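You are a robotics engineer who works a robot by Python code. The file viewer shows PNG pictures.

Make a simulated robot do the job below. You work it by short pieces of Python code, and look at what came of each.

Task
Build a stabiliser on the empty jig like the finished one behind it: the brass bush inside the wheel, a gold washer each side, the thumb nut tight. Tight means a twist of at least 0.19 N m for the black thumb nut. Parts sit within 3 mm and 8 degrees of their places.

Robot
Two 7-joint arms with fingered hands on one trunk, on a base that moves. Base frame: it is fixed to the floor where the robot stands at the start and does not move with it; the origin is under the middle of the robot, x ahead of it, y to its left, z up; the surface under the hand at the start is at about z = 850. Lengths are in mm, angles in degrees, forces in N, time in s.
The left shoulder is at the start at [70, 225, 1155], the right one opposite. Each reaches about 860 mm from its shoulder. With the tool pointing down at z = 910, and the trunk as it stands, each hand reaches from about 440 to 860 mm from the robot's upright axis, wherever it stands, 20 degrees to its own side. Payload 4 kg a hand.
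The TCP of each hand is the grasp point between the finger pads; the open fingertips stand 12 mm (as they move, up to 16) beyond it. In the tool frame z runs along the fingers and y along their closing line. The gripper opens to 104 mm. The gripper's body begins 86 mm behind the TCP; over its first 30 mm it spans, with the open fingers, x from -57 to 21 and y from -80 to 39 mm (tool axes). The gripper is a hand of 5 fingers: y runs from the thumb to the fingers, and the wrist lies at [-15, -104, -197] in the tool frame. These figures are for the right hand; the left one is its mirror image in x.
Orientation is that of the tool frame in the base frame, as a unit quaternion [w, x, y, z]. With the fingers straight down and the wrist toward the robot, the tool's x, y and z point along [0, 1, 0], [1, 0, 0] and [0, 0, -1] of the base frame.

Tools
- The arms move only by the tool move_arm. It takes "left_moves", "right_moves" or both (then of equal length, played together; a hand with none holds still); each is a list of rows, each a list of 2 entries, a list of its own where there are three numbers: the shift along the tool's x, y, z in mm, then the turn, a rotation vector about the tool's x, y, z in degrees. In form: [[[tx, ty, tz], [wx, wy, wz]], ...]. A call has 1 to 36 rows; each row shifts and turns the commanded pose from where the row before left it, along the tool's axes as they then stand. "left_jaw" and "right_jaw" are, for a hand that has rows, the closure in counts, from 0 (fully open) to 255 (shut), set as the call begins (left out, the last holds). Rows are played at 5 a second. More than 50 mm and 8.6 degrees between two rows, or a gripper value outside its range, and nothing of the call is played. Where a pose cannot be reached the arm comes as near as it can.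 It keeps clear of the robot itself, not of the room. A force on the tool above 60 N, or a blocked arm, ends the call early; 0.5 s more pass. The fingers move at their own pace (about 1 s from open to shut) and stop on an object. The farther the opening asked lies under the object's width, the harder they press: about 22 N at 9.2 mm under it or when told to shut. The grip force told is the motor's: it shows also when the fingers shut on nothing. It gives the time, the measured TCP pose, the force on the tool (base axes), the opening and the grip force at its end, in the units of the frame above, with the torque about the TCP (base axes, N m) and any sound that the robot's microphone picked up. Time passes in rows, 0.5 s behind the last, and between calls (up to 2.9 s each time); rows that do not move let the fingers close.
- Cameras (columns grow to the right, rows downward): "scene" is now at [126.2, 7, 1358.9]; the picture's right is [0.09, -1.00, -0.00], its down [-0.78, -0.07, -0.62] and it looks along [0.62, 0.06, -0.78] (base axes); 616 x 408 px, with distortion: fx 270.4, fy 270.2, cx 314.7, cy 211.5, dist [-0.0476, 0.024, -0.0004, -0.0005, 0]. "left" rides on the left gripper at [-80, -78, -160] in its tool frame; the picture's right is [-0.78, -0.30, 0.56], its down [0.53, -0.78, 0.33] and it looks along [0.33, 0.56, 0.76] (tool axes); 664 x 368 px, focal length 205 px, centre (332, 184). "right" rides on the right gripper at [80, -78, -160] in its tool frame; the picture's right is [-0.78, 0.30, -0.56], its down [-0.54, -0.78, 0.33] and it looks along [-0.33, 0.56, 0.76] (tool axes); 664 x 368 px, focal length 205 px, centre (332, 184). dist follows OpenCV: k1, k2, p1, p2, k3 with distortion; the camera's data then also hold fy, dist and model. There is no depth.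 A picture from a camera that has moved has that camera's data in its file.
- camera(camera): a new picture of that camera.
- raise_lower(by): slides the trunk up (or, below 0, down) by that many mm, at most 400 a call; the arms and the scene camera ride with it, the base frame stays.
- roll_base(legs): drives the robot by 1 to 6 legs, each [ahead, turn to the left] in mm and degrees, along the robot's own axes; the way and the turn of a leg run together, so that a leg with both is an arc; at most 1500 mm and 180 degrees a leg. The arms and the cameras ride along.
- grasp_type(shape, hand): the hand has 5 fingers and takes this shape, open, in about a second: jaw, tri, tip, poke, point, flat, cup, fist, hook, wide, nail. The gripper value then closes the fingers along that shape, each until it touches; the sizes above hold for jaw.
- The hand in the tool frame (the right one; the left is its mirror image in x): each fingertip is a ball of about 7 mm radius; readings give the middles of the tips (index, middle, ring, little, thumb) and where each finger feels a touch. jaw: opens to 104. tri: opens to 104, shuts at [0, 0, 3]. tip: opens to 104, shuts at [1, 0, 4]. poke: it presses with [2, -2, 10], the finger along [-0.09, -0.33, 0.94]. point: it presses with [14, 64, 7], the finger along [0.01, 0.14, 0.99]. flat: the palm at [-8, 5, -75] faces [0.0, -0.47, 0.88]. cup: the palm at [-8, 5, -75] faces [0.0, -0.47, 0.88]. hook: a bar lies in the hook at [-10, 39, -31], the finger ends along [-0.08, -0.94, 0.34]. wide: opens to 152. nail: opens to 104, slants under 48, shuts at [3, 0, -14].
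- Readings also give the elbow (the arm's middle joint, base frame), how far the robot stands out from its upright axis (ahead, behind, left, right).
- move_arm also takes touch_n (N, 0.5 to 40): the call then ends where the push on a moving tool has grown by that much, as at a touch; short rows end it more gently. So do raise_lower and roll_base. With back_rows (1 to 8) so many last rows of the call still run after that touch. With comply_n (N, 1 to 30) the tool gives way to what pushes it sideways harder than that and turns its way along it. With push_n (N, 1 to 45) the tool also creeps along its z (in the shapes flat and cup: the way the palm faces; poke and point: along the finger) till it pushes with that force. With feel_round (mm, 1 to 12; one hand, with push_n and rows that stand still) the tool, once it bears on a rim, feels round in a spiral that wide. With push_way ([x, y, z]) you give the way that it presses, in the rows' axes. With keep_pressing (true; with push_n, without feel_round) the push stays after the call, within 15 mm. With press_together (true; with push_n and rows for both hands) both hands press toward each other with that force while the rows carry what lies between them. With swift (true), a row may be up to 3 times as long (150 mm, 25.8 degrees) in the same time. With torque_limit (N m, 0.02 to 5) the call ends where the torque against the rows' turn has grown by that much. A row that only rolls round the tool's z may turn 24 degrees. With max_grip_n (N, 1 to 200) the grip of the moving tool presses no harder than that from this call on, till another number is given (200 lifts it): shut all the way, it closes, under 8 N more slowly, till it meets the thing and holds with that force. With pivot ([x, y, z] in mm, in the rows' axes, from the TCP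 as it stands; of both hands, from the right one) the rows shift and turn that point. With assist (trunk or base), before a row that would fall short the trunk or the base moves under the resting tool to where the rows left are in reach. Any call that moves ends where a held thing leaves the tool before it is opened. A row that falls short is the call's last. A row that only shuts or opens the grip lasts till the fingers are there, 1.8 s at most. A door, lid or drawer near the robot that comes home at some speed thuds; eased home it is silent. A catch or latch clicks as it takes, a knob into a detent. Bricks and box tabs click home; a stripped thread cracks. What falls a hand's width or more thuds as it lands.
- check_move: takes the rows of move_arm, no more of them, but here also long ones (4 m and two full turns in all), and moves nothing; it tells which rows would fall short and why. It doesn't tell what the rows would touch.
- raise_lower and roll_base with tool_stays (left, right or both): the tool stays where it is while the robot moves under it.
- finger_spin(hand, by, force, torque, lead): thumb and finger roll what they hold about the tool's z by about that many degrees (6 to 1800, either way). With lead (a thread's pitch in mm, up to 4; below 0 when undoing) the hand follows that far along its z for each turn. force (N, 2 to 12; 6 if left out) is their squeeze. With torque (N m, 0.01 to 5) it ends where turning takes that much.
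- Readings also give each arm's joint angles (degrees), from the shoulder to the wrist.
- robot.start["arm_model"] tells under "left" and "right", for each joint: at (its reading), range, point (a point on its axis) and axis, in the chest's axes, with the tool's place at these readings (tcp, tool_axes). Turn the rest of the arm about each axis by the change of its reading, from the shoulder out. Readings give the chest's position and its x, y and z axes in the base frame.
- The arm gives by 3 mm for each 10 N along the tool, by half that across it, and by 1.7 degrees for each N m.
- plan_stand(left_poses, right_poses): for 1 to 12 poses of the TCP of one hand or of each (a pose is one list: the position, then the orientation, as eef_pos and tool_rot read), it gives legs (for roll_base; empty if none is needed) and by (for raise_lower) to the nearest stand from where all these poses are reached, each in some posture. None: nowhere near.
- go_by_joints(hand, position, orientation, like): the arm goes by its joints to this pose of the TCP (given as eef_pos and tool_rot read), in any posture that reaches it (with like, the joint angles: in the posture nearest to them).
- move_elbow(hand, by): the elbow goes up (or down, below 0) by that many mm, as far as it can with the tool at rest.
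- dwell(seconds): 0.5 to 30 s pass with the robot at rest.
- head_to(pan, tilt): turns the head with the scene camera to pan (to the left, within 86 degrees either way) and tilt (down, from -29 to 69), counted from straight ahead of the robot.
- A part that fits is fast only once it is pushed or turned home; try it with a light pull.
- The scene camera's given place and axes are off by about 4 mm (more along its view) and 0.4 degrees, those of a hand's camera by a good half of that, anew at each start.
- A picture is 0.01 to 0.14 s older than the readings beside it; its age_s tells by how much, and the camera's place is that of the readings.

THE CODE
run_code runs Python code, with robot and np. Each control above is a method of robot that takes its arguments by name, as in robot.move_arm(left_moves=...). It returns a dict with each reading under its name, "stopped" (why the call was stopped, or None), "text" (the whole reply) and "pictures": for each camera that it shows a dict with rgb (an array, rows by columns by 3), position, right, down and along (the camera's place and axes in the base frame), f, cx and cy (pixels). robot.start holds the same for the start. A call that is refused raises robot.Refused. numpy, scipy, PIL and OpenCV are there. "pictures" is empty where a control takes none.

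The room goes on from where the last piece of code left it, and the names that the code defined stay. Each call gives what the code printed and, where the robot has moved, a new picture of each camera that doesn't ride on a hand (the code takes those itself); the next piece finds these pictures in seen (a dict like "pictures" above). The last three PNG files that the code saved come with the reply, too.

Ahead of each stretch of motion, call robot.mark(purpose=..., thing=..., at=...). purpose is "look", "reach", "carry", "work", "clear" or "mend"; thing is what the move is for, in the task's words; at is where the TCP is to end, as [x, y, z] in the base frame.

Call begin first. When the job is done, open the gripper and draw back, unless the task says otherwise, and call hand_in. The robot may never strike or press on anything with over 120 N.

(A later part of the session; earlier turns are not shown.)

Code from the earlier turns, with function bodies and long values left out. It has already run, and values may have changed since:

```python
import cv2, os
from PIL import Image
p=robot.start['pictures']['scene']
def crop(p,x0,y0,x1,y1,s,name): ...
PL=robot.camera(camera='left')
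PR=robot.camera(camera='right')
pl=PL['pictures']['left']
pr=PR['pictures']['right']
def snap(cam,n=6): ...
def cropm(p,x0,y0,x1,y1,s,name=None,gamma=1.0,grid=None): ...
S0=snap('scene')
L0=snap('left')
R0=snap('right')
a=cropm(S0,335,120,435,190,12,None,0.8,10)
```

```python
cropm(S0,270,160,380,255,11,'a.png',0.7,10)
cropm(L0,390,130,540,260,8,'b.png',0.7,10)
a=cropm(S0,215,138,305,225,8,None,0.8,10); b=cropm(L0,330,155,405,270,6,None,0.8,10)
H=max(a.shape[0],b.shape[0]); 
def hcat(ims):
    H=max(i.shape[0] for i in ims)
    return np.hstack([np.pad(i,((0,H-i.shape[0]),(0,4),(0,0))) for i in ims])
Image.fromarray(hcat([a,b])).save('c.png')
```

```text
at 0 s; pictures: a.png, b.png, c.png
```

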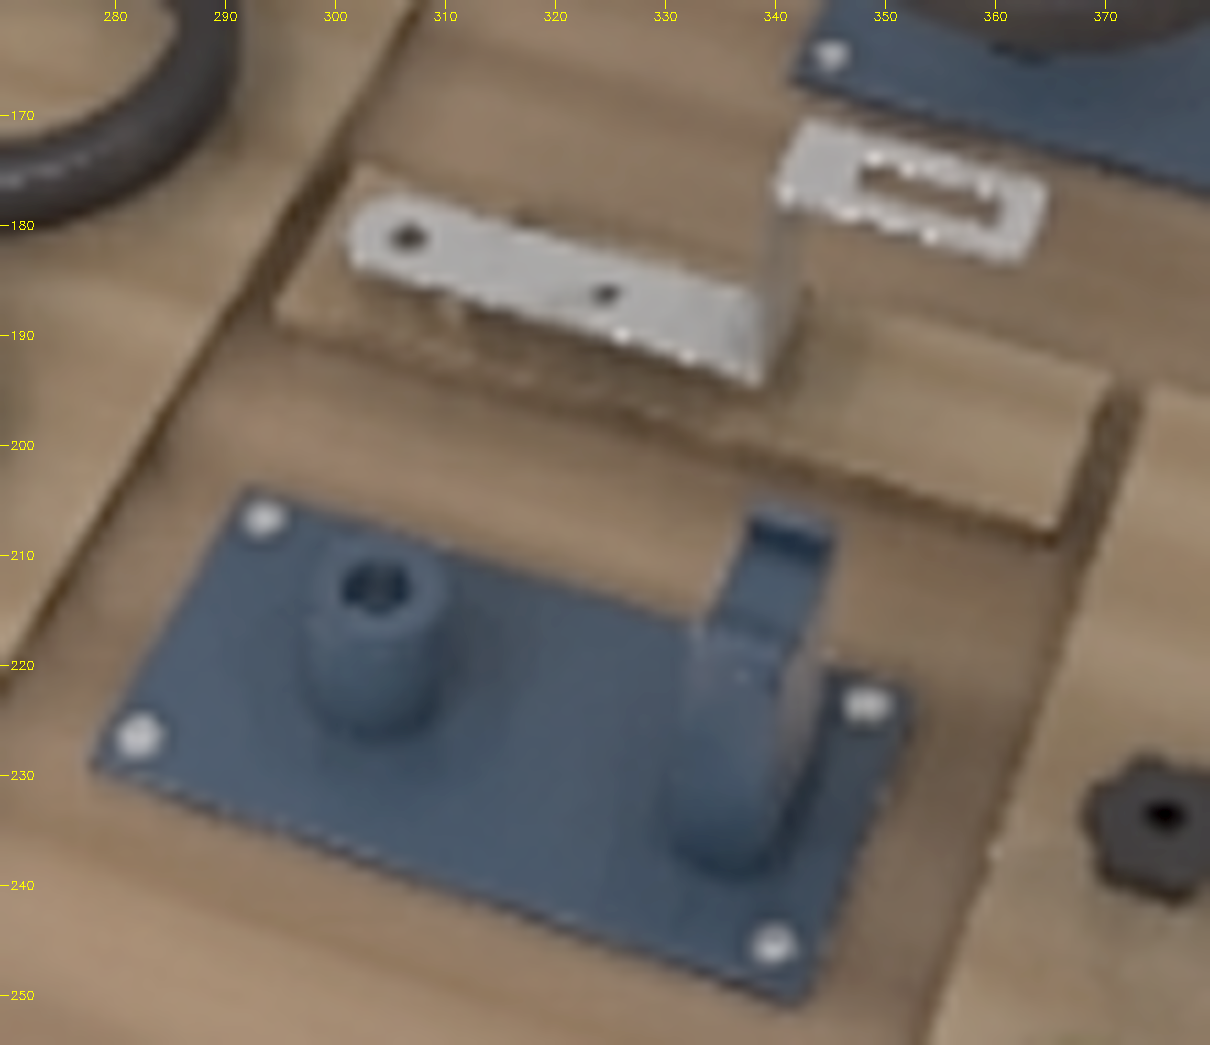

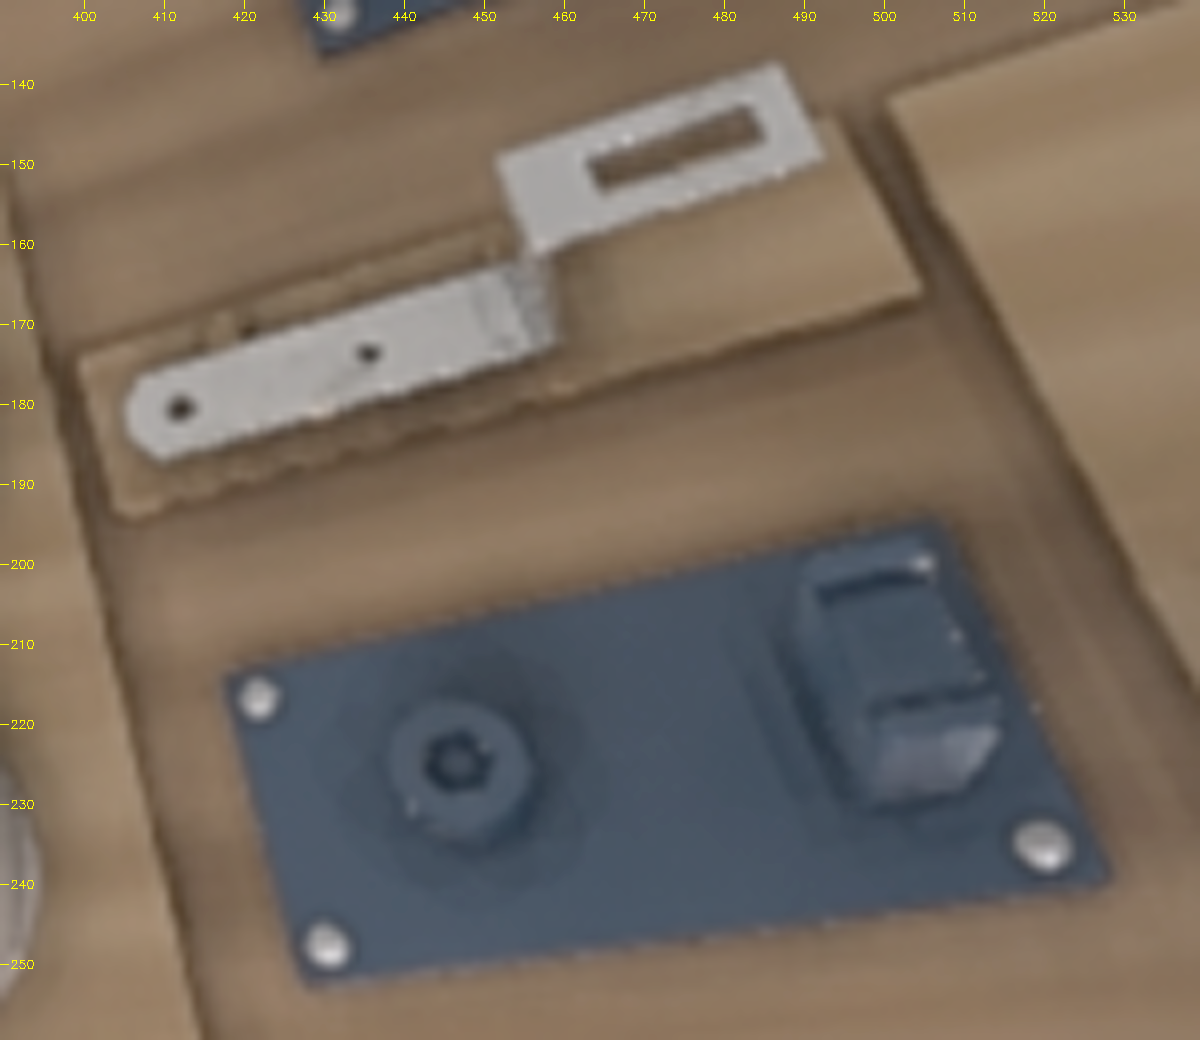

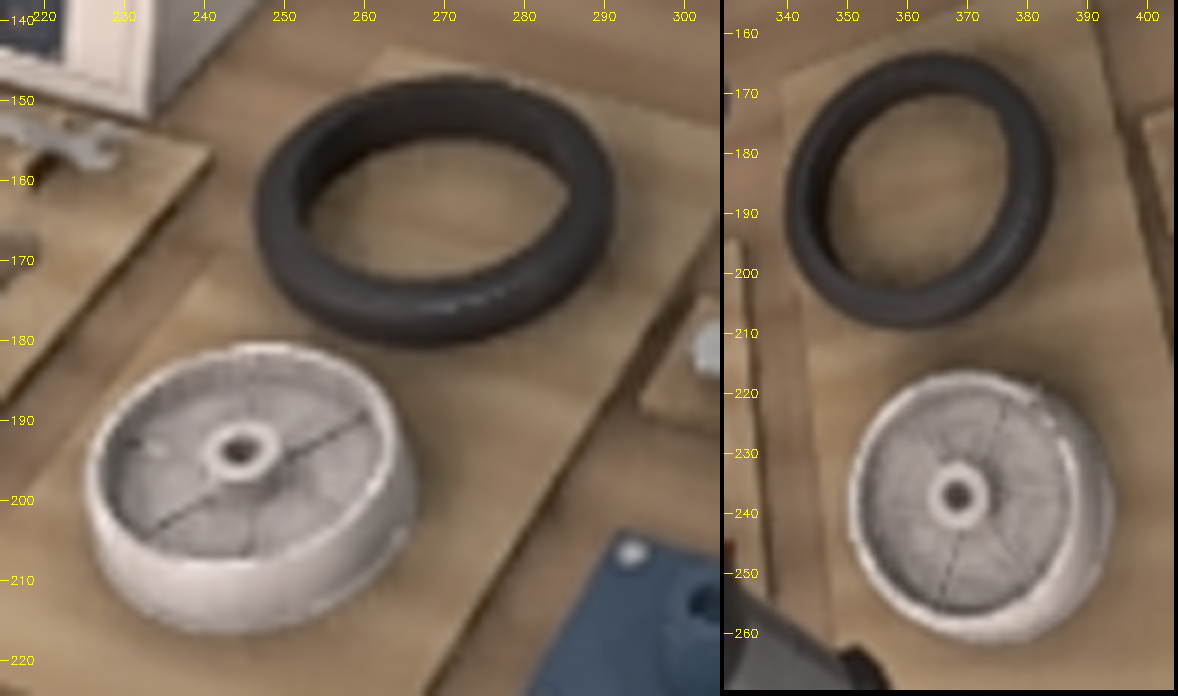

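```python
from scipy.spatial.transform import Rotation as Rot
from scipy.optimize import least_squares
def ray(p,u,v):
    if 'dist' in p and p.get('dist') is not None:
        K=np.array([[p['f'],0,p['cx']],[0,p.get('fy',p['f']),p['cy']],[0,0,1]])
        x,y=cv2.undistortPoints(np.array([[[u,v]]],float),K,np.array(p['dist'],float))[0,0]
    else: x=(u-p['cx'])/p['f']; y=(v-p['cy'])/p['f']
    d=x*np.array(p['right'])+y*np.array(p['down'])+np.array(p['along'])
    return np.array(p['position'],float),d/np.linalg.norm(d)
def proj(p,X):
    X=np.atleast_2d(np.array(X,float))-p['position']
    x=X@p['right']/(X@p['along']); y=X@p['down']/(X@p['along'])
    if 'dist' in p and p.get('dist') is not None:
        k1,k2,p1,p2,k3=p['dist']; r2=x*x+y*y; g=1+k1*r2+k2*r2*r2+k3*r2**3
        x,y=x*g+2*p1*x*y+p2*(r2+2*x*x), y*g+p1*(r2+2*y*y)+2*p2*x*y
    return np.stack([p['cx']+p['f']*x,p['cy']+p.get('fy',p['f'])*y],-1)
def onz(p,u,v,z):
    o,d=ray(p,u,v); return o+d*(z-o[2])/d[2]
def tri(obs):
    A=np.zeros((3,3));b=np.zeros(3)
    for p,u,v in obs:
        o,d=ray(p,u,v); M=np.eye(3)-np.outer(d,d); A+=M; b+=M@o
    X=np.linalg.solve(A,b)
    X=least_squares(lambda X:np.concatenate([proj(p,X)[0]-[u,v] for p,u,v in obs]),X).x
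    return X,[np.round(proj(p,X)[0]-[u,v],1).tolist() for p,u,v in obs]
np.set_printoptions(precision=1,suppress=True,linewidth=160)
def c(x0,y0,s,X,Y): return (x0+X/s-0.5,y0+Y/s-0.5)
sA=lambda X,Y:(S0,)+c(345,195,11,X,Y); lA=lambda X,Y:(L0,)+c(510,100,7,X,Y); rA=lambda X,Y:(R0,)+c(0,210,6,X,Y)
sB=lambda X,Y:(S0,)+c(335,120,12,X,Y); lB=lambda X,Y:(L0,)+c(405,10,8,X,Y); rB=lambda X,Y:(R0,)+c(150,85,9,X,Y)
sC=lambda X,Y:(S0,)+c(270,160,11,X,Y); lC=lambda X,Y:(L0,)+c(390,130,8,X,Y)
sD=lambda X,Y:(S0,)+c(215,138,8,X,Y); lD=lambda X,Y:(L0,)+c(330,155,6,X-724,Y)
pts={
'washer1':[sA(253,717),lA(535,980),rA(226,537)],
'washer2':[sA(622,284),lA(453,360),rA(1052,190)],
'nut':[sA(340,429),lA(380,684),rA(570,287)],
'refl':[sA(888,362),lA(871,284),rA(1150,346)],
'cap':[sA(547,622),lA(738,728),rA(662,494)],
'bolttop':[sA(711,329),lA(840,445),rA(841,386)],
'bolthead':[sA(634,497),lA(688,553),rA(873,386)],
'peg1':[sA(521,803),lA(932,933),rA(436,690)],
'peg2':[sA(606,548),lA(742,630),rA(772,445)],
'bushtop':[sA(841,836),rA(609,862)],
'board c1':[sA(1027,200),lA(787,22)],
'board c2':[sA(50,830),lA(396,1156)],
'jig s1':[sC(263,519),lC(258,697)],
'jig s2':[sC(139,735),lC(327,945)],
'jig s3':[sC(867,704),rA(480,45)],
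'jig s4':[sC(773,944),lC(1043,845),rA(107,251)],
'socket':[sC(377,587),lC(458,762)],
'br hole1':[sC(408,238),lC(180,408),(R0,63.7,118.2)],
'br hole2':[sC(605,294),lC(368,354),(R0,90.7,142.2)],
'br top c':[sC(1047,183),lC(779,62)],
'br top c2':[sC(1025,261),lC(826,157)],
'br top c3':[sC(778,200),lC(533,256)],
'br top c4':[sC(806,118),lC(496,157)],
'hub':[sD(240,451),lD(958,496)],
'm cap':[sB(395,170),lB(296,612),rB(485,218)],
'm refl':[sB(604,284),lB(526,549),rB(661,452)],
'm s2':[sB(127,541),lB(219,973)],
'm s4':[sB(725,696),lB(803,745),rB(656,836)],
'm s3':[sB(774,519),rB(859,694)],
'm br corner':[sB(783,392),lB(746,517),rB(760,648)],
'm br top':[sB(1115,236),lB(1117,132),rB(1014,718)],
}
P={}
for k,o in pts.items():
    X,e=tri(o); P[k]=X; print(k,X,e)
```

```text
washer1 [401.7 -71.3 867.7] [[-2.3, -1.4], [2.0, 2.7], [0.9, -2.1]]
washer2 [ 517.3 -154.   856.9] [[-2.0, -1.1], [1.4, 1.5], [1.2, -1.0]]
nut [459.7 -88.1 879.2] [[-2.2, -1.2], [1.7, 2.0], [0.9, -1.4]]
refl [ 491.1 -199.6  871.3] [[-2.8, -1.2], [1.5, 1.7], [1.6, -1.2]]
cap [ 428.8 -127.8  864.7] [[-2.6, -1.4], [1.8, 2.3], [1.2, -1.9]]
bolttop [ 461.1 -149.   916.6] [[-2.7, -0.9], [1.7, 1.6], [1.1, -1.7]]
bolthead [ 461.2 -148.9  860.5] [[-2.5, -1.2], [1.7, 1.9], [1.2, -1.5]]
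peg1 [ 387.9 -119.1  868.9] [[-2.5, -1.6], [1.8, 2.8], [1.1, -2.3]]
peg2 [ 444.  -140.   868.2] [[-2.5, -1.3], [1.7, 2.1], [1.2, -1.7]]
bushtop [ 371.7 -169.3  893. ] [[-1.6, -0.8], [0.7, 1.0]]
board c1 [ 558.8 -256.5  839.3] [[-0.6, 0.4], [0.1, -0.4]]
board c2 [385.  -39.5 841.6] [[-0.8, 0.2], [0.3, -0.5]]
jig s1 [543.6  99.4 842.6] [[-0.4, 0.0], [0.3, -0.3]]
jig s2 [481.6 116.8 843.8] [[-0.3, 0.0], [0.2, -0.2]]
jig s3 [495.  -34.3 858.6] [[-0.8, -0.7], [0.2, 0.6]]
jig s4 [437.5 -15.3 856.9] [[-1.6, -1.3], [1.7, 2.2], [0.7, -1.3]]
socket [499.9  67.1 877.2] [[-0.4, 0.0], [0.2, -0.2]]
br hole1 [607.8  74.2 872.6] [[-0.9, -0.8], [1.7, 1.5], [0.6, -1.0]]
br hole2 [595.   28.8 871.7] [[-1.2, -0.8], [1.7, 1.4], [0.6, -1.0]]
br top c [591.1 -66.7 915.7] [[-0.4, 0.2], [0.1, -0.2]]
br top c2 [568.2 -60.7 914.2] [[-0.9, 0.4], [0.3, -0.5]]
br top c3 [583.   -8.  912.4] [[-1.2, 0.4], [0.5, -0.8]]
br top c4 [607.4 -14.6 914.6] [[-0.6, 0.2], [0.2, -0.4]]
hub [548.8 217.8 872.5] [[-0.3, -0.0], [0.2, -0.1]]
m cap [711.9 -67.8 950.4] [[-1.9, -0.7], [1.4, 0.5], [0.7, -0.4]]
m refl [ 700.1 -114.2  933.3] [[-1.8, -0.6], [1.4, 0.8], [0.9, -0.6]]
m s2 [712.9 -24.6 839.5] [[-0.4, 0.2], [0.2, -0.3]]
m s4 [ 658.6 -151.8  857.2] [[-2.2, -0.9], [1.5, 1.0], [1.2, -0.6]]
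m s3 [ 710.1 -169.4  864.6] [[-0.9, -0.8], [0.3, 0.9]]
m br corner [ 680.8 -150.6  921.6] [[-2.6, -0.2], [1.7, 0.5], [1.1, -0.9]]
m br top [ 665.5 -200.3  978.7] [[-2.2, -1.0], [1.2, 0.9], [1.3, -0.3]]
at 0 s; pictures: none, as the robot has not moved
```

```python
S0['cam']='scene';L0['cam']='left';R0['cam']='right'
CAL={'scene':np.zeros(6),'left':np.zeros(6),'right':np.zeros(6)}
def corr(p,d=None):
    d=CAL[p['cam']] if d is None else d
    M=np.array([p['right'],p['down'],p['along']]).T
    U,_,Vt=np.linalg.svd(M); M=U@Vt
    M2=M@Rot.from_rotvec(np.radians(d[3:])).as_matrix()
    q=dict(p); q['position']=np.array(p['position'])+M@d[:3]; q['right'],q['down'],q['along']=M2.T
    return q
SIG={'scene':np.array([3,3,5,.35,.35,.35]),'left':np.array([2,2,3,.25,.25,.25]),'right':np.array([2,2,3,.25,.25,.25])}
def BA(pts,extra=None,sp=0.35,init=None):
    keys=list(pts); cams=['scene','left','right']
    x0=np.concatenate([CAL[k] for k in cams]+[(init[k] if init and k in init else tri(pts[k])[0]) for k in keys])
    def f(x):
        cal={k:x[6*i:6*i+6] for i,k in enumerate(cams)}
        X={k:x[18+3*i:21+3*i] for i,k in enumerate(keys)}
        r=[cal[k]/SIG[k] for k in cams]; cache={}
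        for k in keys:
            for p,u,v in pts[k]:
                if id(p) not in cache: cache[id(p)]=corr(p,cal[p['cam']])
                r.append((proj(cache[id(p)],X[k])[0]-[u,v])/sp)
        if extra: r.append(np.array(extra(X)))
        return np.concatenate(r)
    s=least_squares(f,x0,loss='soft_l1')
    x=s.x
    return {k:x[6*i:6*i+6] for i,k in enumerate(cams)},{k:x[18+3*i:21+3*i] for i,k in enumerate(keys)},s
def ex(X):
    r=[]
    zs=[X[k][2] for k in ['jig s1','jig s2','jig s3','jig s4','m s2','m s3','m s4']]
    r+=list((np.array(zs)-np.mean(zs))/0.3)
    r.append((X['board c1'][2]-X['board c2'][2])/0.5)
    r.append((X['br hole1'][2]-X['br hole2'][2])/0.5)
    zs=[X[k][2] for k in ['br top c','br top c2','br top c3','br top c4']]
    r+=list((np.array(zs)-np.mean(zs))/0.7)
    r+=list((X['bolttop'][:2]-X['bolthead'][:2])/0.5)
    return r
cal,P,s=BA(pts,ex)
np.set_printoptions(precision=2)
print(cal, s.cost)
CAL.update(cal)
np.set_printoptions(precision=1)
for k in P: print(k,P[k],[np.round(proj(corr(p),P[k])[0]-[u,v],1).tolist() for p,u,v in pts[k]])
```

```text
{'scene': array([-0.5 , -0.48,  4.62,  0.03, -0.31, -0.16]), 'left': array([-0.11,  0.73, -1.02, -0.35,  0.1 ,  0.07]), 'right': array([0.62, 0.05, 0.53, 0.03, 0.16, 0.23])} 14.751921122040905
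washer1 [401.7 -72.1 865.8] [[-0.0, 0.0], [0.0, 0.0], [-0.0, -0.0]]
washer2 [ 517.3 -154.2  855.4] [[0.3, -0.0], [-0.1, 0.0], [-0.1, 0.1]]
nut [459.9 -88.5 877. ] [[0.0, 0.0], [-0.0, -0.0], [-0.0, 0.1]]
refl [ 490.5 -199.5  871.3] [[-0.2, -0.1], [0.0, 0.1], [0.1, 0.1]]
cap [ 428.6 -128.5  863.6] [[-0.1, -0.1], [0.1, 0.1], [0.1, -0.1]]
bolttop [ 460.9 -149.5  915.6] [[0.1, 0.3], [-0.1, -0.3], [-0.2, -0.0]]
bolthead [ 461.  -149.3  859.5] [[-0.0, 0.1], [0.1, 0.0], [0.0, -0.0]]
peg1 [ 387.6 -120.1  868. ] [[0.2, -0.1], [-0.1, 0.1], [0.0, 0.0]]
peg2 [ 443.7 -140.5  867.2] [[0.0, 0.0], [0.0, 0.0], [-0.0, -0.1]]
bushtop [ 373.9 -168.2  890.9] [[0.0, 0.0], [-0.0, -0.0]]
board c1 [ 550.4 -245.   853.1] [[0.1, -0.1], [-0.0, 0.0]]
board c2 [381.6 -35.9 853.1] [[-0.2, 0.1], [0.1, -0.1]]
jig s1 [536.2 100.2 853.4] [[0.0, -0.2], [0.1, 0.1]]
jig s2 [476.  117.2 853.4] [[0.1, -0.0], [-0.0, 0.1]]
jig s3 [498.3 -32.4 853.4] [[0.0, -0.1], [-0.0, 0.0]]
jig s4 [438.1 -15.3 853.4] [[0.1, -0.0], [-0.2, -0.1], [0.0, 0.3]]
socket [494.2  68.5 885.6] [[0.1, -0.0], [-0.1, 0.1]]
br hole1 [611.2  76.6 866.4] [[0.0, 0.1], [0.1, 0.2], [0.1, -0.1]]
br hole2 [597.6  30.2 866.4] [[-0.0, 0.1], [0.2, -0.0], [-0.0, -0.2]]
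br top c [583.9 -62.4 923.3] [[0.5, 0.1], [-0.2, 0.1]]
br top c2 [560.8 -56.1 923.1] [[-0.2, 0.1], [0.0, -0.1]]
br top c3 [574.  -4. 923.] [[-0.9, -0.1], [0.2, -0.1]]
br top c4 [599.1 -11.  923.1] [[0.1, -0.0], [-0.0, 0.0]]
hub [542.5 216.9 879.5] [[0.1, 0.0], [-0.1, 0.0]]
m cap [715.6 -67.3 945.4] [[-0.2, -0.0], [-0.1, -0.3], [-0.1, 0.3]]
m refl [ 702.9 -114.1  929. ] [[0.1, 0.1], [-0.0, -0.0], [-0.0, -0.0]]
m s2 [698.7 -19.6 853.4] [[0.0, -0.2], [0.0, 0.1]]
m s4 [ 660.2 -151.8  853.4] [[-0.2, -0.0], [0.0, 0.1], [0.1, 0.0]]
m s3 [ 720.  -168.8  853.4] [[-0.1, 0.1], [0.1, -0.0]]
m br corner [ 682.7 -150.6  917.6] [[-0.5, 0.7], [0.2, -0.2], [0.0, -0.3]]
m br top [ 666.2 -200.4  976.5] [[0.3, -0.4], [-0.1, 0.1], [-0.1, 0.3]]
at 0 s; pictures: none, as the robot has not moved
```

```python
def ortho(p,cx,cy,z,half,res=0.1,gamma=0.8,ticks=5,yaw=0,circles=(),raw=False):
    q=corr(p); n=int(2*half/res)
    a=(np.arange(n)+0.5)*res-half
    A,B=np.meshgrid(-a,-a)   # columns: -y, rows: -x
    cs,sn=np.cos(np.radians(yaw)),np.sin(np.radians(yaw))
    X=np.stack([cx+cs*B-sn*A,cy+sn*B+cs*A,np.full_like(A,z)],-1).reshape(-1,3)
    uv=proj(q,X).reshape(n,n,2).astype(np.float32)
    im=cv2.remap(p['rgb'],uv[...,0],uv[...,1],cv2.INTER_CUBIC)
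    if raw: return im
    im=(255*(im/255.)**gamma).astype(np.uint8)
    for t in np.arange(-int(half/ticks)*ticks,half+.01,ticks):
        k=int((half-t)/res); 
        cv2.line(im,(k,0),(k,7),(255,255,0),1); cv2.line(im,(0,k),(7,k),(255,255,0),1)
        if int(round(t/ticks))%2==0:
            cv2.putText(im,'%g'%t,(k-8,18),0,0.35,(255,255,0),1); cv2.putText(im,'%g'%t,(9,k+4),0,0.35,(255,255,0),1)
    m=int(half/res)
    cv2.drawMarker(im,(m,m),(255,0,0),cv2.MARKER_CROSS,9,1)
    for r in circles:
        for t in np.radians(np.arange(0,360,6)): cv2.circle(im,(int(m+r/res*np.cos(t)),int(m+r/res*np.sin(t))),1,(255,0,0),-1)
    return im
def vcat(ims):
    W=max(i.shape[1] for i in ims)
    return np.vstack([np.pad(i,((0,4),(0,W-i.shape[1]),(0,0))) for i in ims])
def save(im,name): Image.fromarray(im).save(name)
# tyre centre from both
print(onz(corr(S0),*sD(434,210)[1:],863),onz(corr(L0),*lD(920,188)[1:],863))
tc=onz(corr(L0),*lD(920,188)[1:],863)
save(vcat([hcat([ortho(p,542.5,216.9,879,65,0.28,ticks=10,circles=(6,42)) for p in (S0,L0)]),hcat([ortho(p,tc[0],tc[1],865,65,0.28,ticks=10,circles=(42,55)) for p in (S0,L0,R0)])]),'a.png')
save(vcat([hcat([ortho(p,716,-68,z,70,0.3,ticks=10,circles=(42,55)) for p in (S0,L0,R0)]) for z in (913,901)]),'b.png')
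rows=[]
for k in ['washer1','washer2','nut','refl','cap','bolttop','bolthead','bushtop']:
    rows.append(vcat([ortho(p,*P[k],20,0.2,ticks=5) for p in (S0,L0,R0)]))
save(hcat(rows),'c.png')
```

```text
[671.  187.2 863. ] [670.5 184.  863. ]
at 0 s; pictures: a.png, b.png, c.png
```

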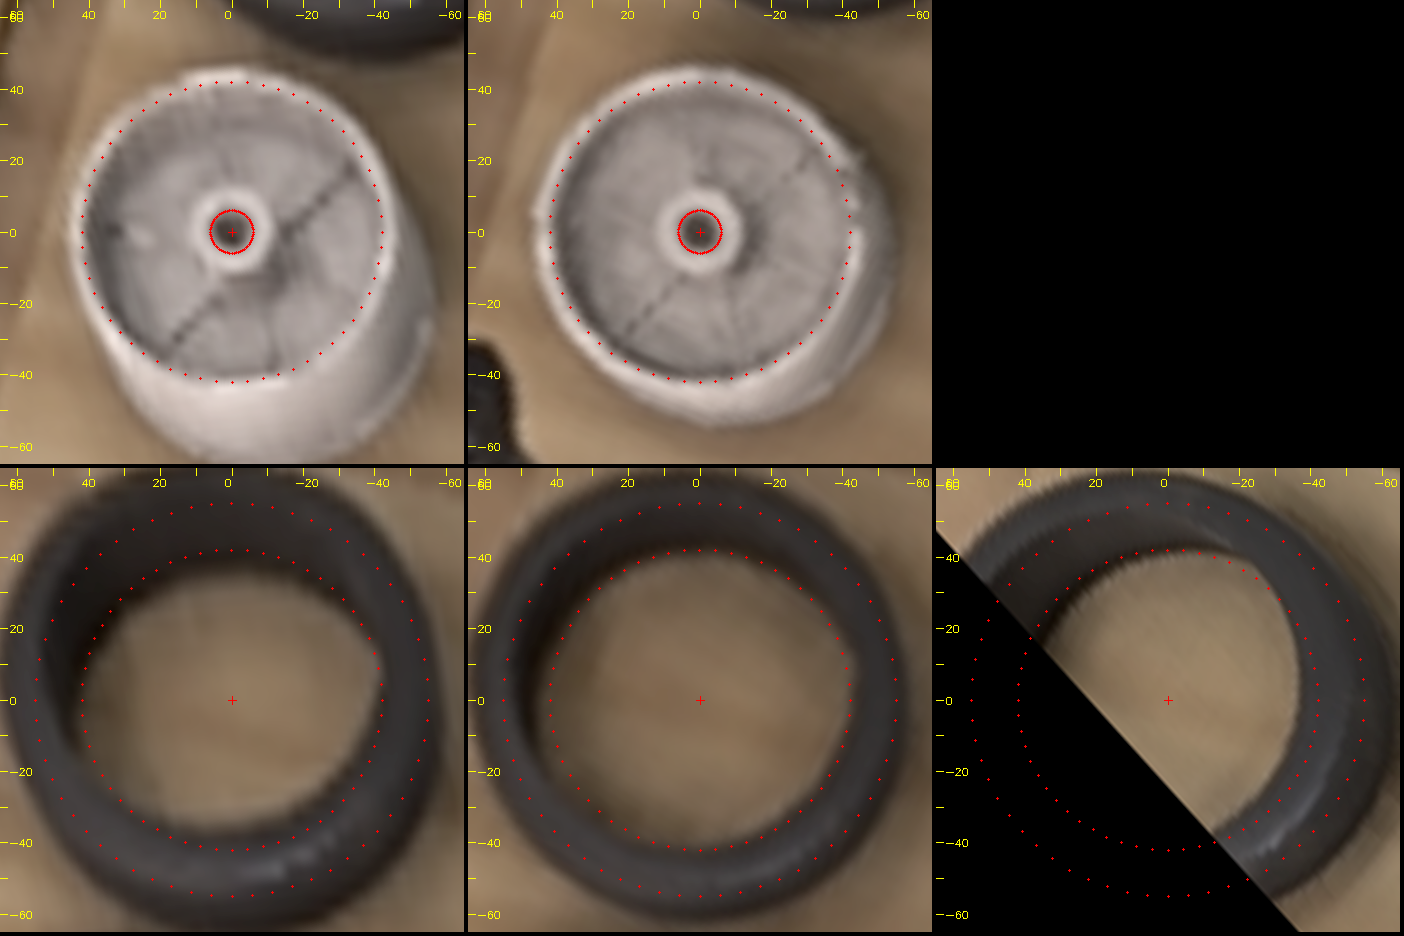

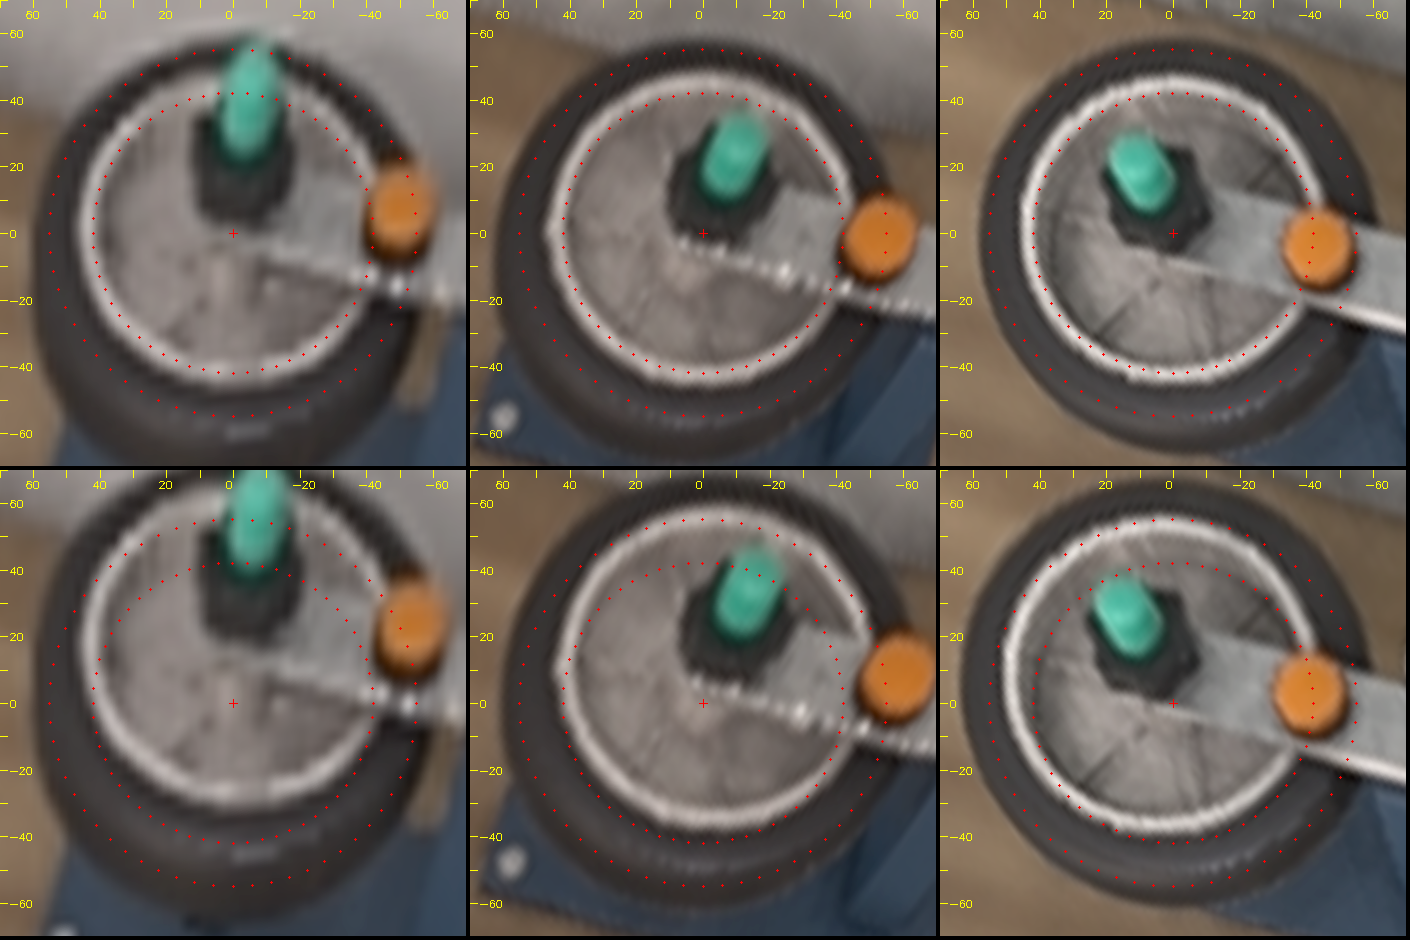

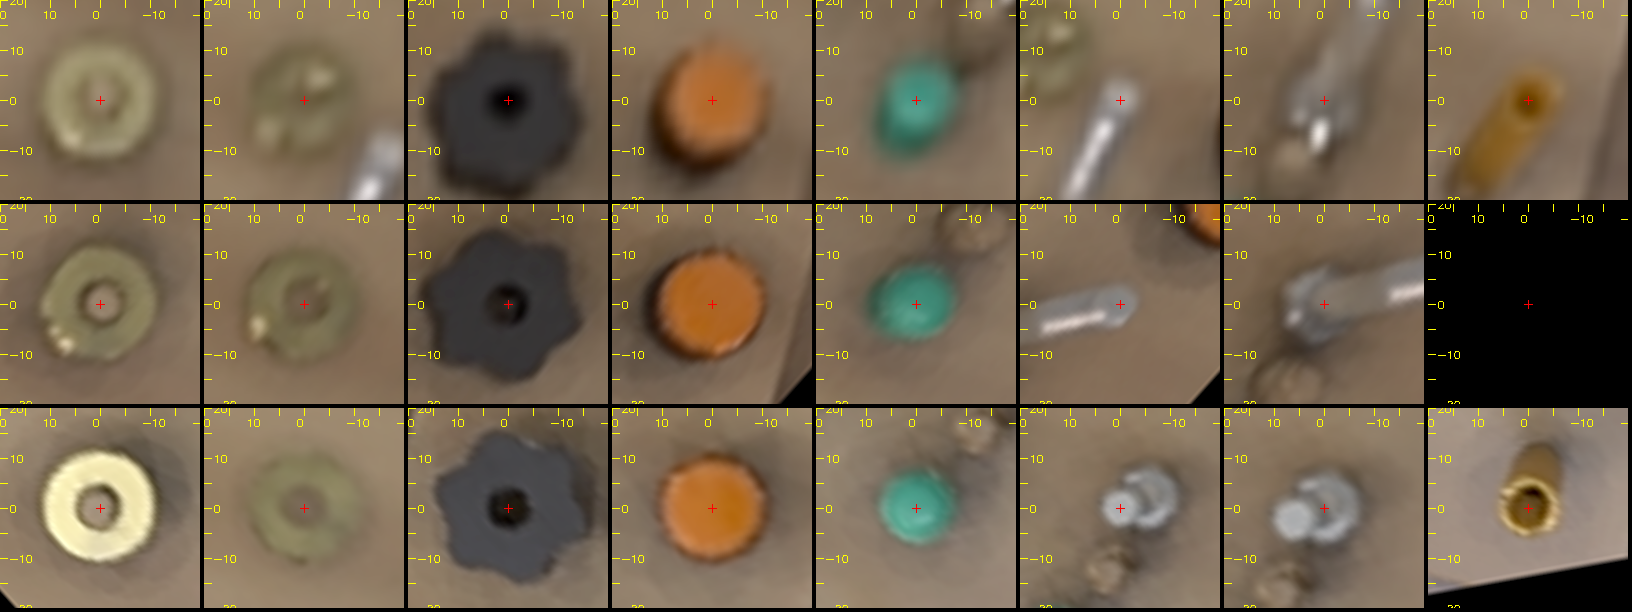

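```python
ST=dict(robot.start)
R_DOWN=np.array([[0,1,0],[1,0,0],[0,0,-1.]]).T
def Rz(a): return Rot.from_euler('z',a,degrees=True).as_matrix()
def Rd(yaw): return Rz(yaw)@R_DOWN
def q2R(q): return Rot.from_quat([q[1],q[2],q[3],q[0]]).as_matrix()
def R2q(R):
    x,y,z,w=Rot.from_matrix(R).as_quat(); return [float(w),float(x),float(y),float(z)]
def pose(h,st=None):
    st=st or ST
    return np.array(st[h+'_eef_pos'],float),q2R(st[h+'_tool_rot'])
def rows_from(p0,R0_,poses):
    rows=[]
    for p,R in poses:
        p=np.array(p,float)
        rows.append([(R0_.T@(p-p0)).round(3).tolist(),np.degrees(Rot.from_matrix(R0_.T@R).as_rotvec()).round(3).tolist()])
        p0,R0_=p,R
    return rows
def chk(h,poses):
    r=robot.check_move(**{h+'_moves':rows_from(*pose(h),poses)})
    return r['text']
T={'bolt':(461,-149.4,895),'socket':(494.2,68.5,890),'sockhi':(494.2,68.5,960),'w1':(401.7,-72,862),'bush':(374,-168,880),'w2':(517.3,-154.2,865),'brk':(583,-20,920),'cap':(428.6,-128.5,865)}
for back in (0,80,130):
  print('back',back)
  for k,v in T.items():
    for yaw in (-16,20):
        print(k,yaw,chk('right',[(np.array(v)+[back,0,60],Rd(yaw)),(np.array(v)+[back,0,0],Rd(yaw))])[:260])
```

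```text
t looks for a place from which the rows are in reach)
righ
w2 -16 every row is in reach
right fingertips at the last pose, as now bent (base frame): [[573.0, -165.0, 863.0], [570.0, -181.0, 862.0], [565.0, -198.0, 866.0], [559.0, -212.0, 885.0], [459.0, -138.0, 864.0]]
w2 20 every row is in reach
right fingertips at the last pose, as now bent (base frame): [[568.0, -129.0, 863.0], [575.0, -145.0, 862.0], [581.0, -161.0, 866.0], [584.0, -175.0, 885.0], [461.0, -175.0, 864.0]]
brk -16 every row is in reach
right fingertips at the last pose, as now bent (base frame): [[639.0, -31.0, 918.0], [635.0, -47.0, 917.0], [631.0, -64.0, 921.0], [625.0, -77.0, 940.0], [525.0, -4.0, 919.0]]
brk 20 every row is in reach
right fingertips at the last pose, as now bent (base frame): [[634.0, 5.0, 918.0], [641.0, -11.0, 917.0], [647.0, -26.0, 921.0], [650.0, -41.0, 940.0], [526.0, -41.0, 919.0]]
cap -16 every row is in reach
right fingertips at the last pose, as now bent (base frame): [[485.0, -139.0, 863.0], [481.0, -156.0, 862.0], [476.0, -172.0, 866.0], [470.0, -186.0, 885.0], [371.0, -113.0, 864.0]]
cap 20 every row is in reach
right fingertips at the last pose, as now bent (base frame): [[480.0, -103.0, 863.0], [487.0, -119.0, 862.0], [492.0, -135.0, 866.0], [496.0, -150.0, 885.0], [372.0, -149.0, 864.0]]
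back 80
bolt -16 every row is in reach
right fingertips at the last pose, as now bent (base frame): [[597.0, -160.0, 893.0], [593.0, -177.0, 892.0], [589.0, -193.0, 896.0], [583.0, -207.0, 915.0], [483.0, -134.0, 894.0]]
bolt 20 every row is in reach
right fingertips at the last pose, as now bent (base frame): [[592.0, -124.0, 893.0], [599.0, -140.0, 892.0], [605.0, -156.0, 896.0], [608.0, -171.0, 915.0], [484.0, -170.0, 894.0]]
socket -16 every row is in reach
right fingertips at the last pose, as now bent (base frame): [[630.0, 58.0, 888.0], [627.0, 41.0, 887.0], [622.0, 25.0, 891.0], [616.0, 11.0, 910.0], [516.0, 84.0, 889.0]]
socket 20 every row is in reach
right fingertips at the last pose, as now bent (base frame): [[625.0, 94.0, 888.0], [632.0, 78.0, 887.0], [638.0, 62.0, 891.0], [641.0, 47.0, 910.0], [517.0, 48.0, 889.0]]
sockhi -16 every row is in reach
right fingertips at the last pose, as now bent (base frame): [[630.0, 58.0, 958.0], [627.0, 41.0, 957.0], [622.0, 25.0, 961.0], [616.0, 11.0, 980.0], [516.0, 84.0, 959.0]]
sockhi 20 every row is in reach
right fingertips at the last pose, as now bent (base frame): [[625.0, 94.0, 958.0], [632.0, 78.0, 957.0], [638.0, 62.0, 961.0], [641.0, 47.0, 980.0], [517.0, 48.0, 959.0]]
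w1 -16 every row is in reach
right fingertips at the last pose, as now bent (base frame): [[538.0, -83.0, 860.0], [534.0, -99.0, 859.0], [529.0, -116.0, 863.0], [523.0, -129.0, 882.0], [424.0, -56.0, 861.0]]
w1 20 every row is in reach
right fingertips at the last pose, as now bent (base frame): [[533.0, -47.0, 860.0], [540.0, -63.0, 859.0], [545.0, -79.0, 863.0], [549.0, -93.0, 882.0], [425.0, -93.0, 861.0]]
bush -16 every row is in reach
right fingertips at the last pose, as now bent (base frame): [[510.0, -179.0, 878.0], [506.0, -195.0, 877.0], [502.0, -212.0, 881.0], [496.0, -225.0, 900.0], [396.0, -152.0, 879.0]]
bush 20 every row is in reach
right fingertips at the last pose, as now bent (base frame): [[505.0, -143.0, 878.0], [512.0, -159.0, 877.0], [518.0, -175.0, 881.0], [521.0, -189.0, 900.0], [397.0, -189.0, 879.0]]
w2 -16 every row is in reach
right fingertips at the last pose, as now bent (base frame): [[653.0, -165.0, 863.0], [650.0, -181.0, 862.0], [645.0, -198.0, 866.0], [639.0, -212.0, 885.0], [539.0, -138.0, 864.0]]
w2 20 every row is in reach
right fingertips at the last pose, as now bent (base frame): [[648.0, -129.0, 863.0], [655.0, -145.0, 862.0], [661.0, -161.0, 866.0], [664.0, -175.0, 885.0], [541.0, -175.0, 864.0]]
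brk -16 every row is in reach
right fingertips at the last pose, as now bent (base frame): [[719.0, -31.0, 918.0], [715.0, -47.0, 917.0], [711.0, -64.0, 921.0], [705.0, -77.0, 940.0], [605.0, -4.0, 919.0]]
brk 20 every row is in reach
right fingertips at the last pose, as now bent (base frame): [[714.0, 5.0, 918.0], [721.0, -10.0, 917.0], [727.0, -26.0, 921.0], [730.0, -41.0, 940.0], [606.0, -41.0, 919.0]]
cap -16 every row is in reach
right fingertips at the last pose, as now bent (base frame): [[565.0, -139.0, 863.0], [561.0, -156.0, 862.0], [556.0, -172.0, 866.0], [550.0, -186.0, 885.0], [451.0, -113.0, 864.0]]
cap 20 every row is in reach
right fingertips at the last pose, as now bent (base frame): [[560.0, -103.0, 863.0], [567.0, -119.0, 862.0], [572.0, -135.0, 866.0], [576.0, -150.0, 885.0], [452.0, -149.0, 864.0]]
back 130
bolt -16 every row is in reach
right fingertips at the last pose, as now bent (base frame): [[647.0, -160.0, 893.0], [643.0, -177.0, 892.0], [639.0, -193.0, 896.0], [633.0, -207.0, 915.0], [533.0, -134.0, 894.0]]
bolt 20 every row is in reach
right fingertips at the last pose, as now bent (base frame): [[642.0, -124.0, 893.0], [649.0, -140.0, 892.0], [655.0, -156.0, 896.0], [658.0, -171.0, 915.0], [534.0, -170.0, 894.0]]
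socket -16 every row is in reach
right fingertips at the last pose, as now bent (base frame): [[680.0, 58.0, 888.0], [677.0, 41.0, 887.0], [672.0, 25.0, 891.0], [666.0, 11.0, 910.0], [566.0, 84.0, 889.0]]
socket 20 every row is in reach
right fingertips at the last pose, as now bent (base frame): [[675.0, 94.0, 888.0], [682.0, 78.0, 887.0], [688.0, 62.0, 891.0], [691.0, 47.0, 910.0], [567.0, 48.0, 889.0]]
sockhi -16 every row is in reach
right fingertips at the last pose, as now bent (base frame): [[680.0, 58.0, 958.0], [677.0, 41.0, 957.0], [672.0, 25.0, 961.0], [666.0, 11.0, 980.0], [566.0, 84.0, 959.0]]
sockhi 20 every row is in reach
right fingertips at the last pose, as now bent (base frame): [[675.0, 94.0, 958.0], [682.0, 78.0, 957.0], [688.0, 62.0, 961.0], [691.0, 47.0, 980.0], [567.0, 48.0, 959.0]]
w1 -16 every row is in reach
right fingertips at the last pose, as now bent (base frame): [[588.0, -83.0, 860.0], [584.0, -99.0, 859.0], [579.0, -116.0, 863.0], [573.0, -129.0, 882.0], [474.0, -56.0, 861.0]]
w1 20 every row is in reach
right fingertips at the last pose, as now bent (base frame): [[583.0, -47.0, 860.0], [590.0, -63.0, 859.0], [595.0, -79.0, 863.0], [599.0, -93.0, 882.0], [475.0, -93.0, 861.0]]
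bush -16 every row is in reach
right fingertips at the last pose, as now bent (base frame): [[560.0, -179.0, 878.0], [556.0, -195.0, 877.0], [552.0, -212.0, 881.0], [546.0, -225.0, 900.0], [446.0, -152.0, 879.0]]
bush 20 every row is in reach
right fingertips at the last pose, as now bent (base frame): [[555.0, -143.0, 878.0], [562.0, -159.0, 877.0], [568.0, -175.0, 881.0], [571.0, -189.0, 900.0], [447.0, -189.0, 879.0]]
w2 -16 every row is in reach
right fingertips at the last pose, as now bent (base frame): [[703.0, -165.0, 863.0], [700.0, -181.0, 862.0], [695.0, -198.0, 866.0], [689.0, -212.0, 885.0], [589.0, -138.0, 864.0]]
w2 20 every row is in reach
right fingertips at the last pose, as now bent (base frame): [[698.0, -129.0, 863.0], [705.0, -145.0, 862.0], [711.0, -161.0, 866.0], [714.0, -175.0, 885.0], [591.0, -175.0, 864.0]]
brk -16 every row is in reach
right fingertips at the last pose, as now bent (base frame): [[769.0, -31.0, 918.0], [765.0, -47.0, 917.0], [761.0, -63.0, 921.0], [755.0, -77.0, 940.0], [655.0, -4.0, 919.0]]
brk 20 every row is in reach
right fingertips at the last pose, as now bent (base frame): [[764.0, 5.0, 918.0], [771.0, -10.0, 917.0], [777.0, -26.0, 921.0], [780.0, -41.0, 940.0], [656.0, -41.0, 919.0]]
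cap -16 every row is in reach
right fingertips at the last pose, as now bent (base frame): [[615.0, -139.0, 863.0], [611.0, -156.0, 862.0], [606.0, -172.0, 866.0], [600.0, -186.0, 885.0], [501.0, -113.0, 864.0]]
cap 20 every row is in reach
right fingertips at the last pose, as now bent (base frame): [[610.0, -103.0, 863.0], [617.0, -119.0, 862.0], [622.0, -135.0, 866.0], [626.0, -150.0, 885.0], [502.0, -149.0, 864.0]]
at 0 s; pictures: scene
```

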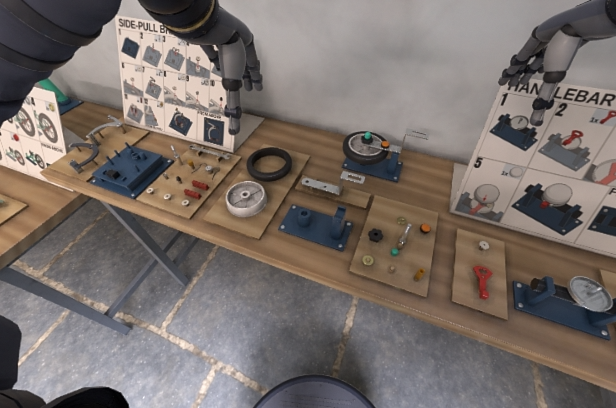

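```python
def ok(h,poses):
    t=chk(h,poses); return 'ok' if t.startswith('every row') else 'NO'
for back in (0,40,70):
  print('back',back)
  for k,v in T.items():
    print(' ',k,[ (yaw,ok('right',[(np.array(v)+[back,0,90],Rd(yaw)),(np.array(v)+[back,0,0],Rd(yaw))])) for yaw in (-30,-16,0,20,40,60)])
  for k,v in {'tyre':(670,185,850),'wheel':(542,217,855),'sock':(494,68,890)}.items():
    print('  L',k,[ (yaw,ok('left',[(np.array(v)+[back,0,90],Rd(yaw)),(np.array(v)+[back,0,0],Rd(yaw))])) for yaw in (-60,-40,-16,0,20,40)])
print(chk('right',[((374,-168,880),Rd(0))]))
```

```text
back 0
  bolt [(-30, 'ok'), (-16, 'ok'), (0, 'ok'), (20, 'ok'), (40, 'ok'), (60, 'NO')]
  socket [(-30, 'NO'), (-16, 'ok'), (0, 'ok'), (20, 'ok'), (40, 'ok'), (60, 'ok')]
  sockhi [(-30, 'ok'), (-16, 'ok'), (0, 'ok'), (20, 'ok'), (40, 'ok'), (60, 'ok')]
  w1 [(-30, 'ok'), (-16, 'ok'), (0, 'ok'), (20, 'ok'), (40, 'ok'), (60, 'ok')]
  bush [(-30, 'NO'), (-16, 'NO'), (0, 'NO'), (20, 'NO'), (40, 'NO'), (60, 'NO')]
  w2 [(-30, 'ok'), (-16, 'ok'), (0, 'ok'), (20, 'ok'), (40, 'ok'), (60, 'NO')]
  brk [(-30, 'ok'), (-16, 'ok'), (0, 'ok'), (20, 'ok'), (40, 'ok'), (60, 'NO')]
  cap [(-30, 'ok'), (-16, 'ok'), (0, 'ok'), (20, 'ok'), (40, 'ok'), (60, 'ok')]
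  L tyre [(-60, 'ok'), (-40, 'ok'), (-16, 'ok'), (0, 'ok'), (20, 'ok'), (40, 'ok')]
  L wheel [(-60, 'ok'), (-40, 'ok'), (-16, 'ok'), (0, 'ok'), (20, 'ok'), (40, 'ok')]
  L sock [(-60, 'ok'), (-40, 'ok'), (-16, 'ok'), (0, 'ok'), (20, 'ok'), (40, 'ok')]
back 40
  bolt [(-30, 'ok'), (-16, 'ok'), (0, 'ok'), (20, 'ok'), (40, 'ok'), (60, 'NO')]
  socket [(-30, 'NO'), (-16, 'ok'), (0, 'ok'), (20, 'ok'), (40, 'ok'), (60, 'ok')]
  sockhi [(-30, 'NO'), (-16, 'ok'), (0, 'ok'), (20, 'ok'), (40, 'ok'), (60, 'ok')]
  w1 [(-30, 'ok'), (-16, 'ok'), (0, 'ok'), (20, 'ok'), (40, 'ok'), (60, 'ok')]
  bush [(-30, 'ok'), (-16, 'ok'), (0, 'ok'), (20, 'ok'), (40, 'ok'), (60, 'NO')]
  w2 [(-30, 'ok'), (-16, 'ok'), (0, 'ok'), (20, 'ok'), (40, 'ok'), (60, 'NO')]
  brk [(-30, 'ok'), (-16, 'ok'), (0, 'ok'), (20, 'ok'), (40, 'ok'), (60, 'NO')]
  cap [(-30, 'ok'), (-16, 'ok'), (0, 'ok'), (20, 'ok'), (40, 'ok'), (60, 'NO')]
  L tyre [(-60, 'ok'), (-40, 'ok'), (-16, 'ok'), (0, 'ok'), (20, 'ok'), (40, 'ok')]
  L wheel [(-60, 'ok'), (-40, 'ok'), (-16, 'ok'), (0, 'ok'), (20, 'ok'), (40, 'ok')]
  L sock [(-60, 'ok'), (-40, 'ok'), (-16, 'ok'), (0, 'ok'), (20, 'ok'), (40, 'ok')]
back 70
  bolt [(-30, 'ok'), (-16, 'ok'), (0, 'ok'), (20, 'ok'), (40, 'ok'), (60, 'NO')]
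  socket [(-30, 'NO'), (-16, 'ok'), (0, 'ok'), (20, 'ok'), (40, 'ok'), (60, 'ok')]
  sockhi [(-30, 'NO'), (-16, 'NO'), (0, 'ok'), (20, 'ok'), (40, 'ok'), (60, 'ok')]
  w1 [(-30, 'ok'), (-16, 'ok'), (0, 'ok'), (20, 'ok'), (40, 'ok'), (60, 'ok')]
  bush [(-30, 'ok'), (-16, 'ok'), (0, 'ok'), (20, 'ok'), (40, 'ok'), (60, 'NO')]
  w2 [(-30, 'ok'), (-16, 'ok'), (0, 'ok'), (20, 'ok'), (40, 'ok'), (60, 'NO')]
  brk [(-30, 'ok'), (-16, 'ok'), (0, 'ok'), (20, 'ok'), (40, 'ok'), (60, 'NO')]
  cap [(-30, 'ok'), (-16, 'ok'), (0, 'ok'), (20, 'ok'), (40, 'ok'), (60, 'NO')]
  L tyre [(-60, 'ok'), (-40, 'ok'), (-16, 'ok'), (0, 'ok'), (20, 'ok'), (40, 'ok')]
  L wheel [(-60, 'ok'), (-40, 'ok'), (-16, 'ok'), (0, 'ok'), (20, 'ok'), (40, 'ok')]
  L sock [(-60, 'ok'), (-40, 'ok'), (-16, 'ok'), (0, 'ok'), (20, 'ok'), (40, 'ok')]
right hand would fall short: row 1 (row 1: joint 4 at its end (1 is at the shoulder); short by 67.0 mm and 0.0 degrees; the last pose is in reach with the trunk moved by 50.0 mm; with assist the robot looks for a place from which the rows are in reach)
right fingertips at the last pose, as now bent (base frame): [[431.0, -162.0, 878.0], [432.0, -179.0, 877.0], [432.0, -196.0, 881.0], [430.0, -211.0, 900.0], [314.0, -168.0, 879.0]]
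at 0 s; pictures: scene
```

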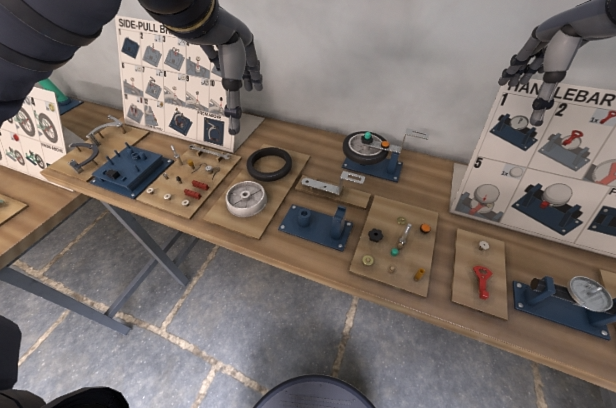

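```python
def upd(r,show=True):
    global ST
    for k,v in r.items():
        if k not in ('pictures',): ST[k]=v
    return r
def brief(r,hs=('left','right')):
    lines=r['text'].split('\n')
    keep=[l for l in lines if not any(l.startswith(x) for x in ('trunk travel','robot x','stands out','chest','head pan','left_','right_'))]
    print(' | '.join(keep))
    for h in hs:
        p,R=pose(h); 
        e=np.degrees(Rot.from_matrix(R@R_DOWN.T).as_rotvec())
        print(h,'pos',p,'rot',e,'F',ST[h+'_force'],'T',ST[h+'_ft_torque'],'w',ST[h+'_grip_width'],'gf',ST[h+'_grip_force'],ST[h+'_shape'])
        print('   tips',ST[h+'_fingertips'],'q',ST[h+'_joint angles'])
        for l in lines:
            if l.startswith(h+'_') and l.split(':')[0][len(h)+1:] not in ('eef_pos','tool_rot','force','ft_torque','grip_width','grip_force','shape','fingertips','joint angles','elbow'): print('   ',l)
_snap=snap
def snap(cam,n=6):
    q=_snap(cam,n); q['cam']=cam
    if cam!='scene': q['tool']=pose(cam)
    return q
robot.mark(purpose='reach',thing='parts on the bench (step back so that all are in reach)',at=[483.6,-272.4,1144.4])
r=upd(robot.roll_base(legs=[[-70,0]])); print(r['text'])
S1=snap('scene'); L1=snap('left'); R1=snap('right')
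def overlay(p,P,s=2,box=None,gamma=0.85):
    H,W=p['rgb'].shape[:2]
    x0,y0,x1,y1=box or (0,0,W,H)
    im=cropm(p,x0,y0,x1,y1,s,None,gamma,50 if s<4 else 10)
    q=corr(p)
    for k,X in P.items():
        if (np.array(X)-q['position'])@q['along']<10: continue
        u,v=proj(q,X)[0]
        if abs(u)<5000 and abs(v)<5000: cv2.drawMarker(im,(int((u-x0+.5)*s),int((v-y0+.5)*s)),(255,0,0),cv2.MARKER_CROSS,7,1)
    return im
save(overlay(L1,P,2),'a.png'); save(overlay(R1,P,2),'b.png'); save(overlay(S1,P,5,(200,90,460,290)),'c.png')
```

```text
t: 1.6
left_eef_pos: [419.8, 146.3, 1145.8]
left_tool_rot: [-0.001, 0.707, 0.708, -0.001]
left_force: [0.1, 0.5, 0.6]
left_ft_torque: [0.02, 0.01, -0.01]
left_grip_width: 103.5
left_grip_force: 0.0
left_shape: jaw
left_fingertips: [[-5.9, 57.6, 2.9], [11.2, 59.1, 3.2], [28.5, 60.3, -0.5], [42.5, 57.2, -19.1], [-0.8, -59.2, 2.4]]
left_joint angles: [97.4, 41.0, -61.2, 116.4, 73.4, -106.6, 67.4]
left_elbow: [257.0, 427.7, 1199.6]
right_eef_pos: [486.6, -272.5, 1144.2]
right_tool_rot: [-0.001, 0.707, 0.708, -0.001]
right_force: [0.7, 0.4, -0.6]
right_ft_torque: [0.01, 0.0, -0.01]
right_grip_width: 103.8
right_grip_force: 0.0
right_shape: jaw
right_fingertips: [[6.2, 57.7, 2.9], [-10.7, 59.1, 4.7], [-28.2, 58.9, 0.1], [-43.1, 56.6, -19.6], [0.0, -59.1, 1.6]]
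right_joint angles: [82.9, 49.7, -44.4, 103.8, -114.5, 104.2, -140.1]
right_elbow: [223.1, -467.3, 1142.0]
trunk travel left (down, up): [-650.0, 290.0]
robot x, y, heading: [-64.8, 2.2, -0.1]
stands out: [630.0, 270.0, 504.0, 549.0]
chest position: [-68.1, -0.3, 1154.2]
chest axes: [[1.0, 0.0018, -0.0018], [-0.0018, 1.0, 0.0], [0.0018, 0.0, 1.0]]
head pan, tilt: [5.3, 51.6]
at 2 s; pictures: scene, a.png, b.png, c.png
```

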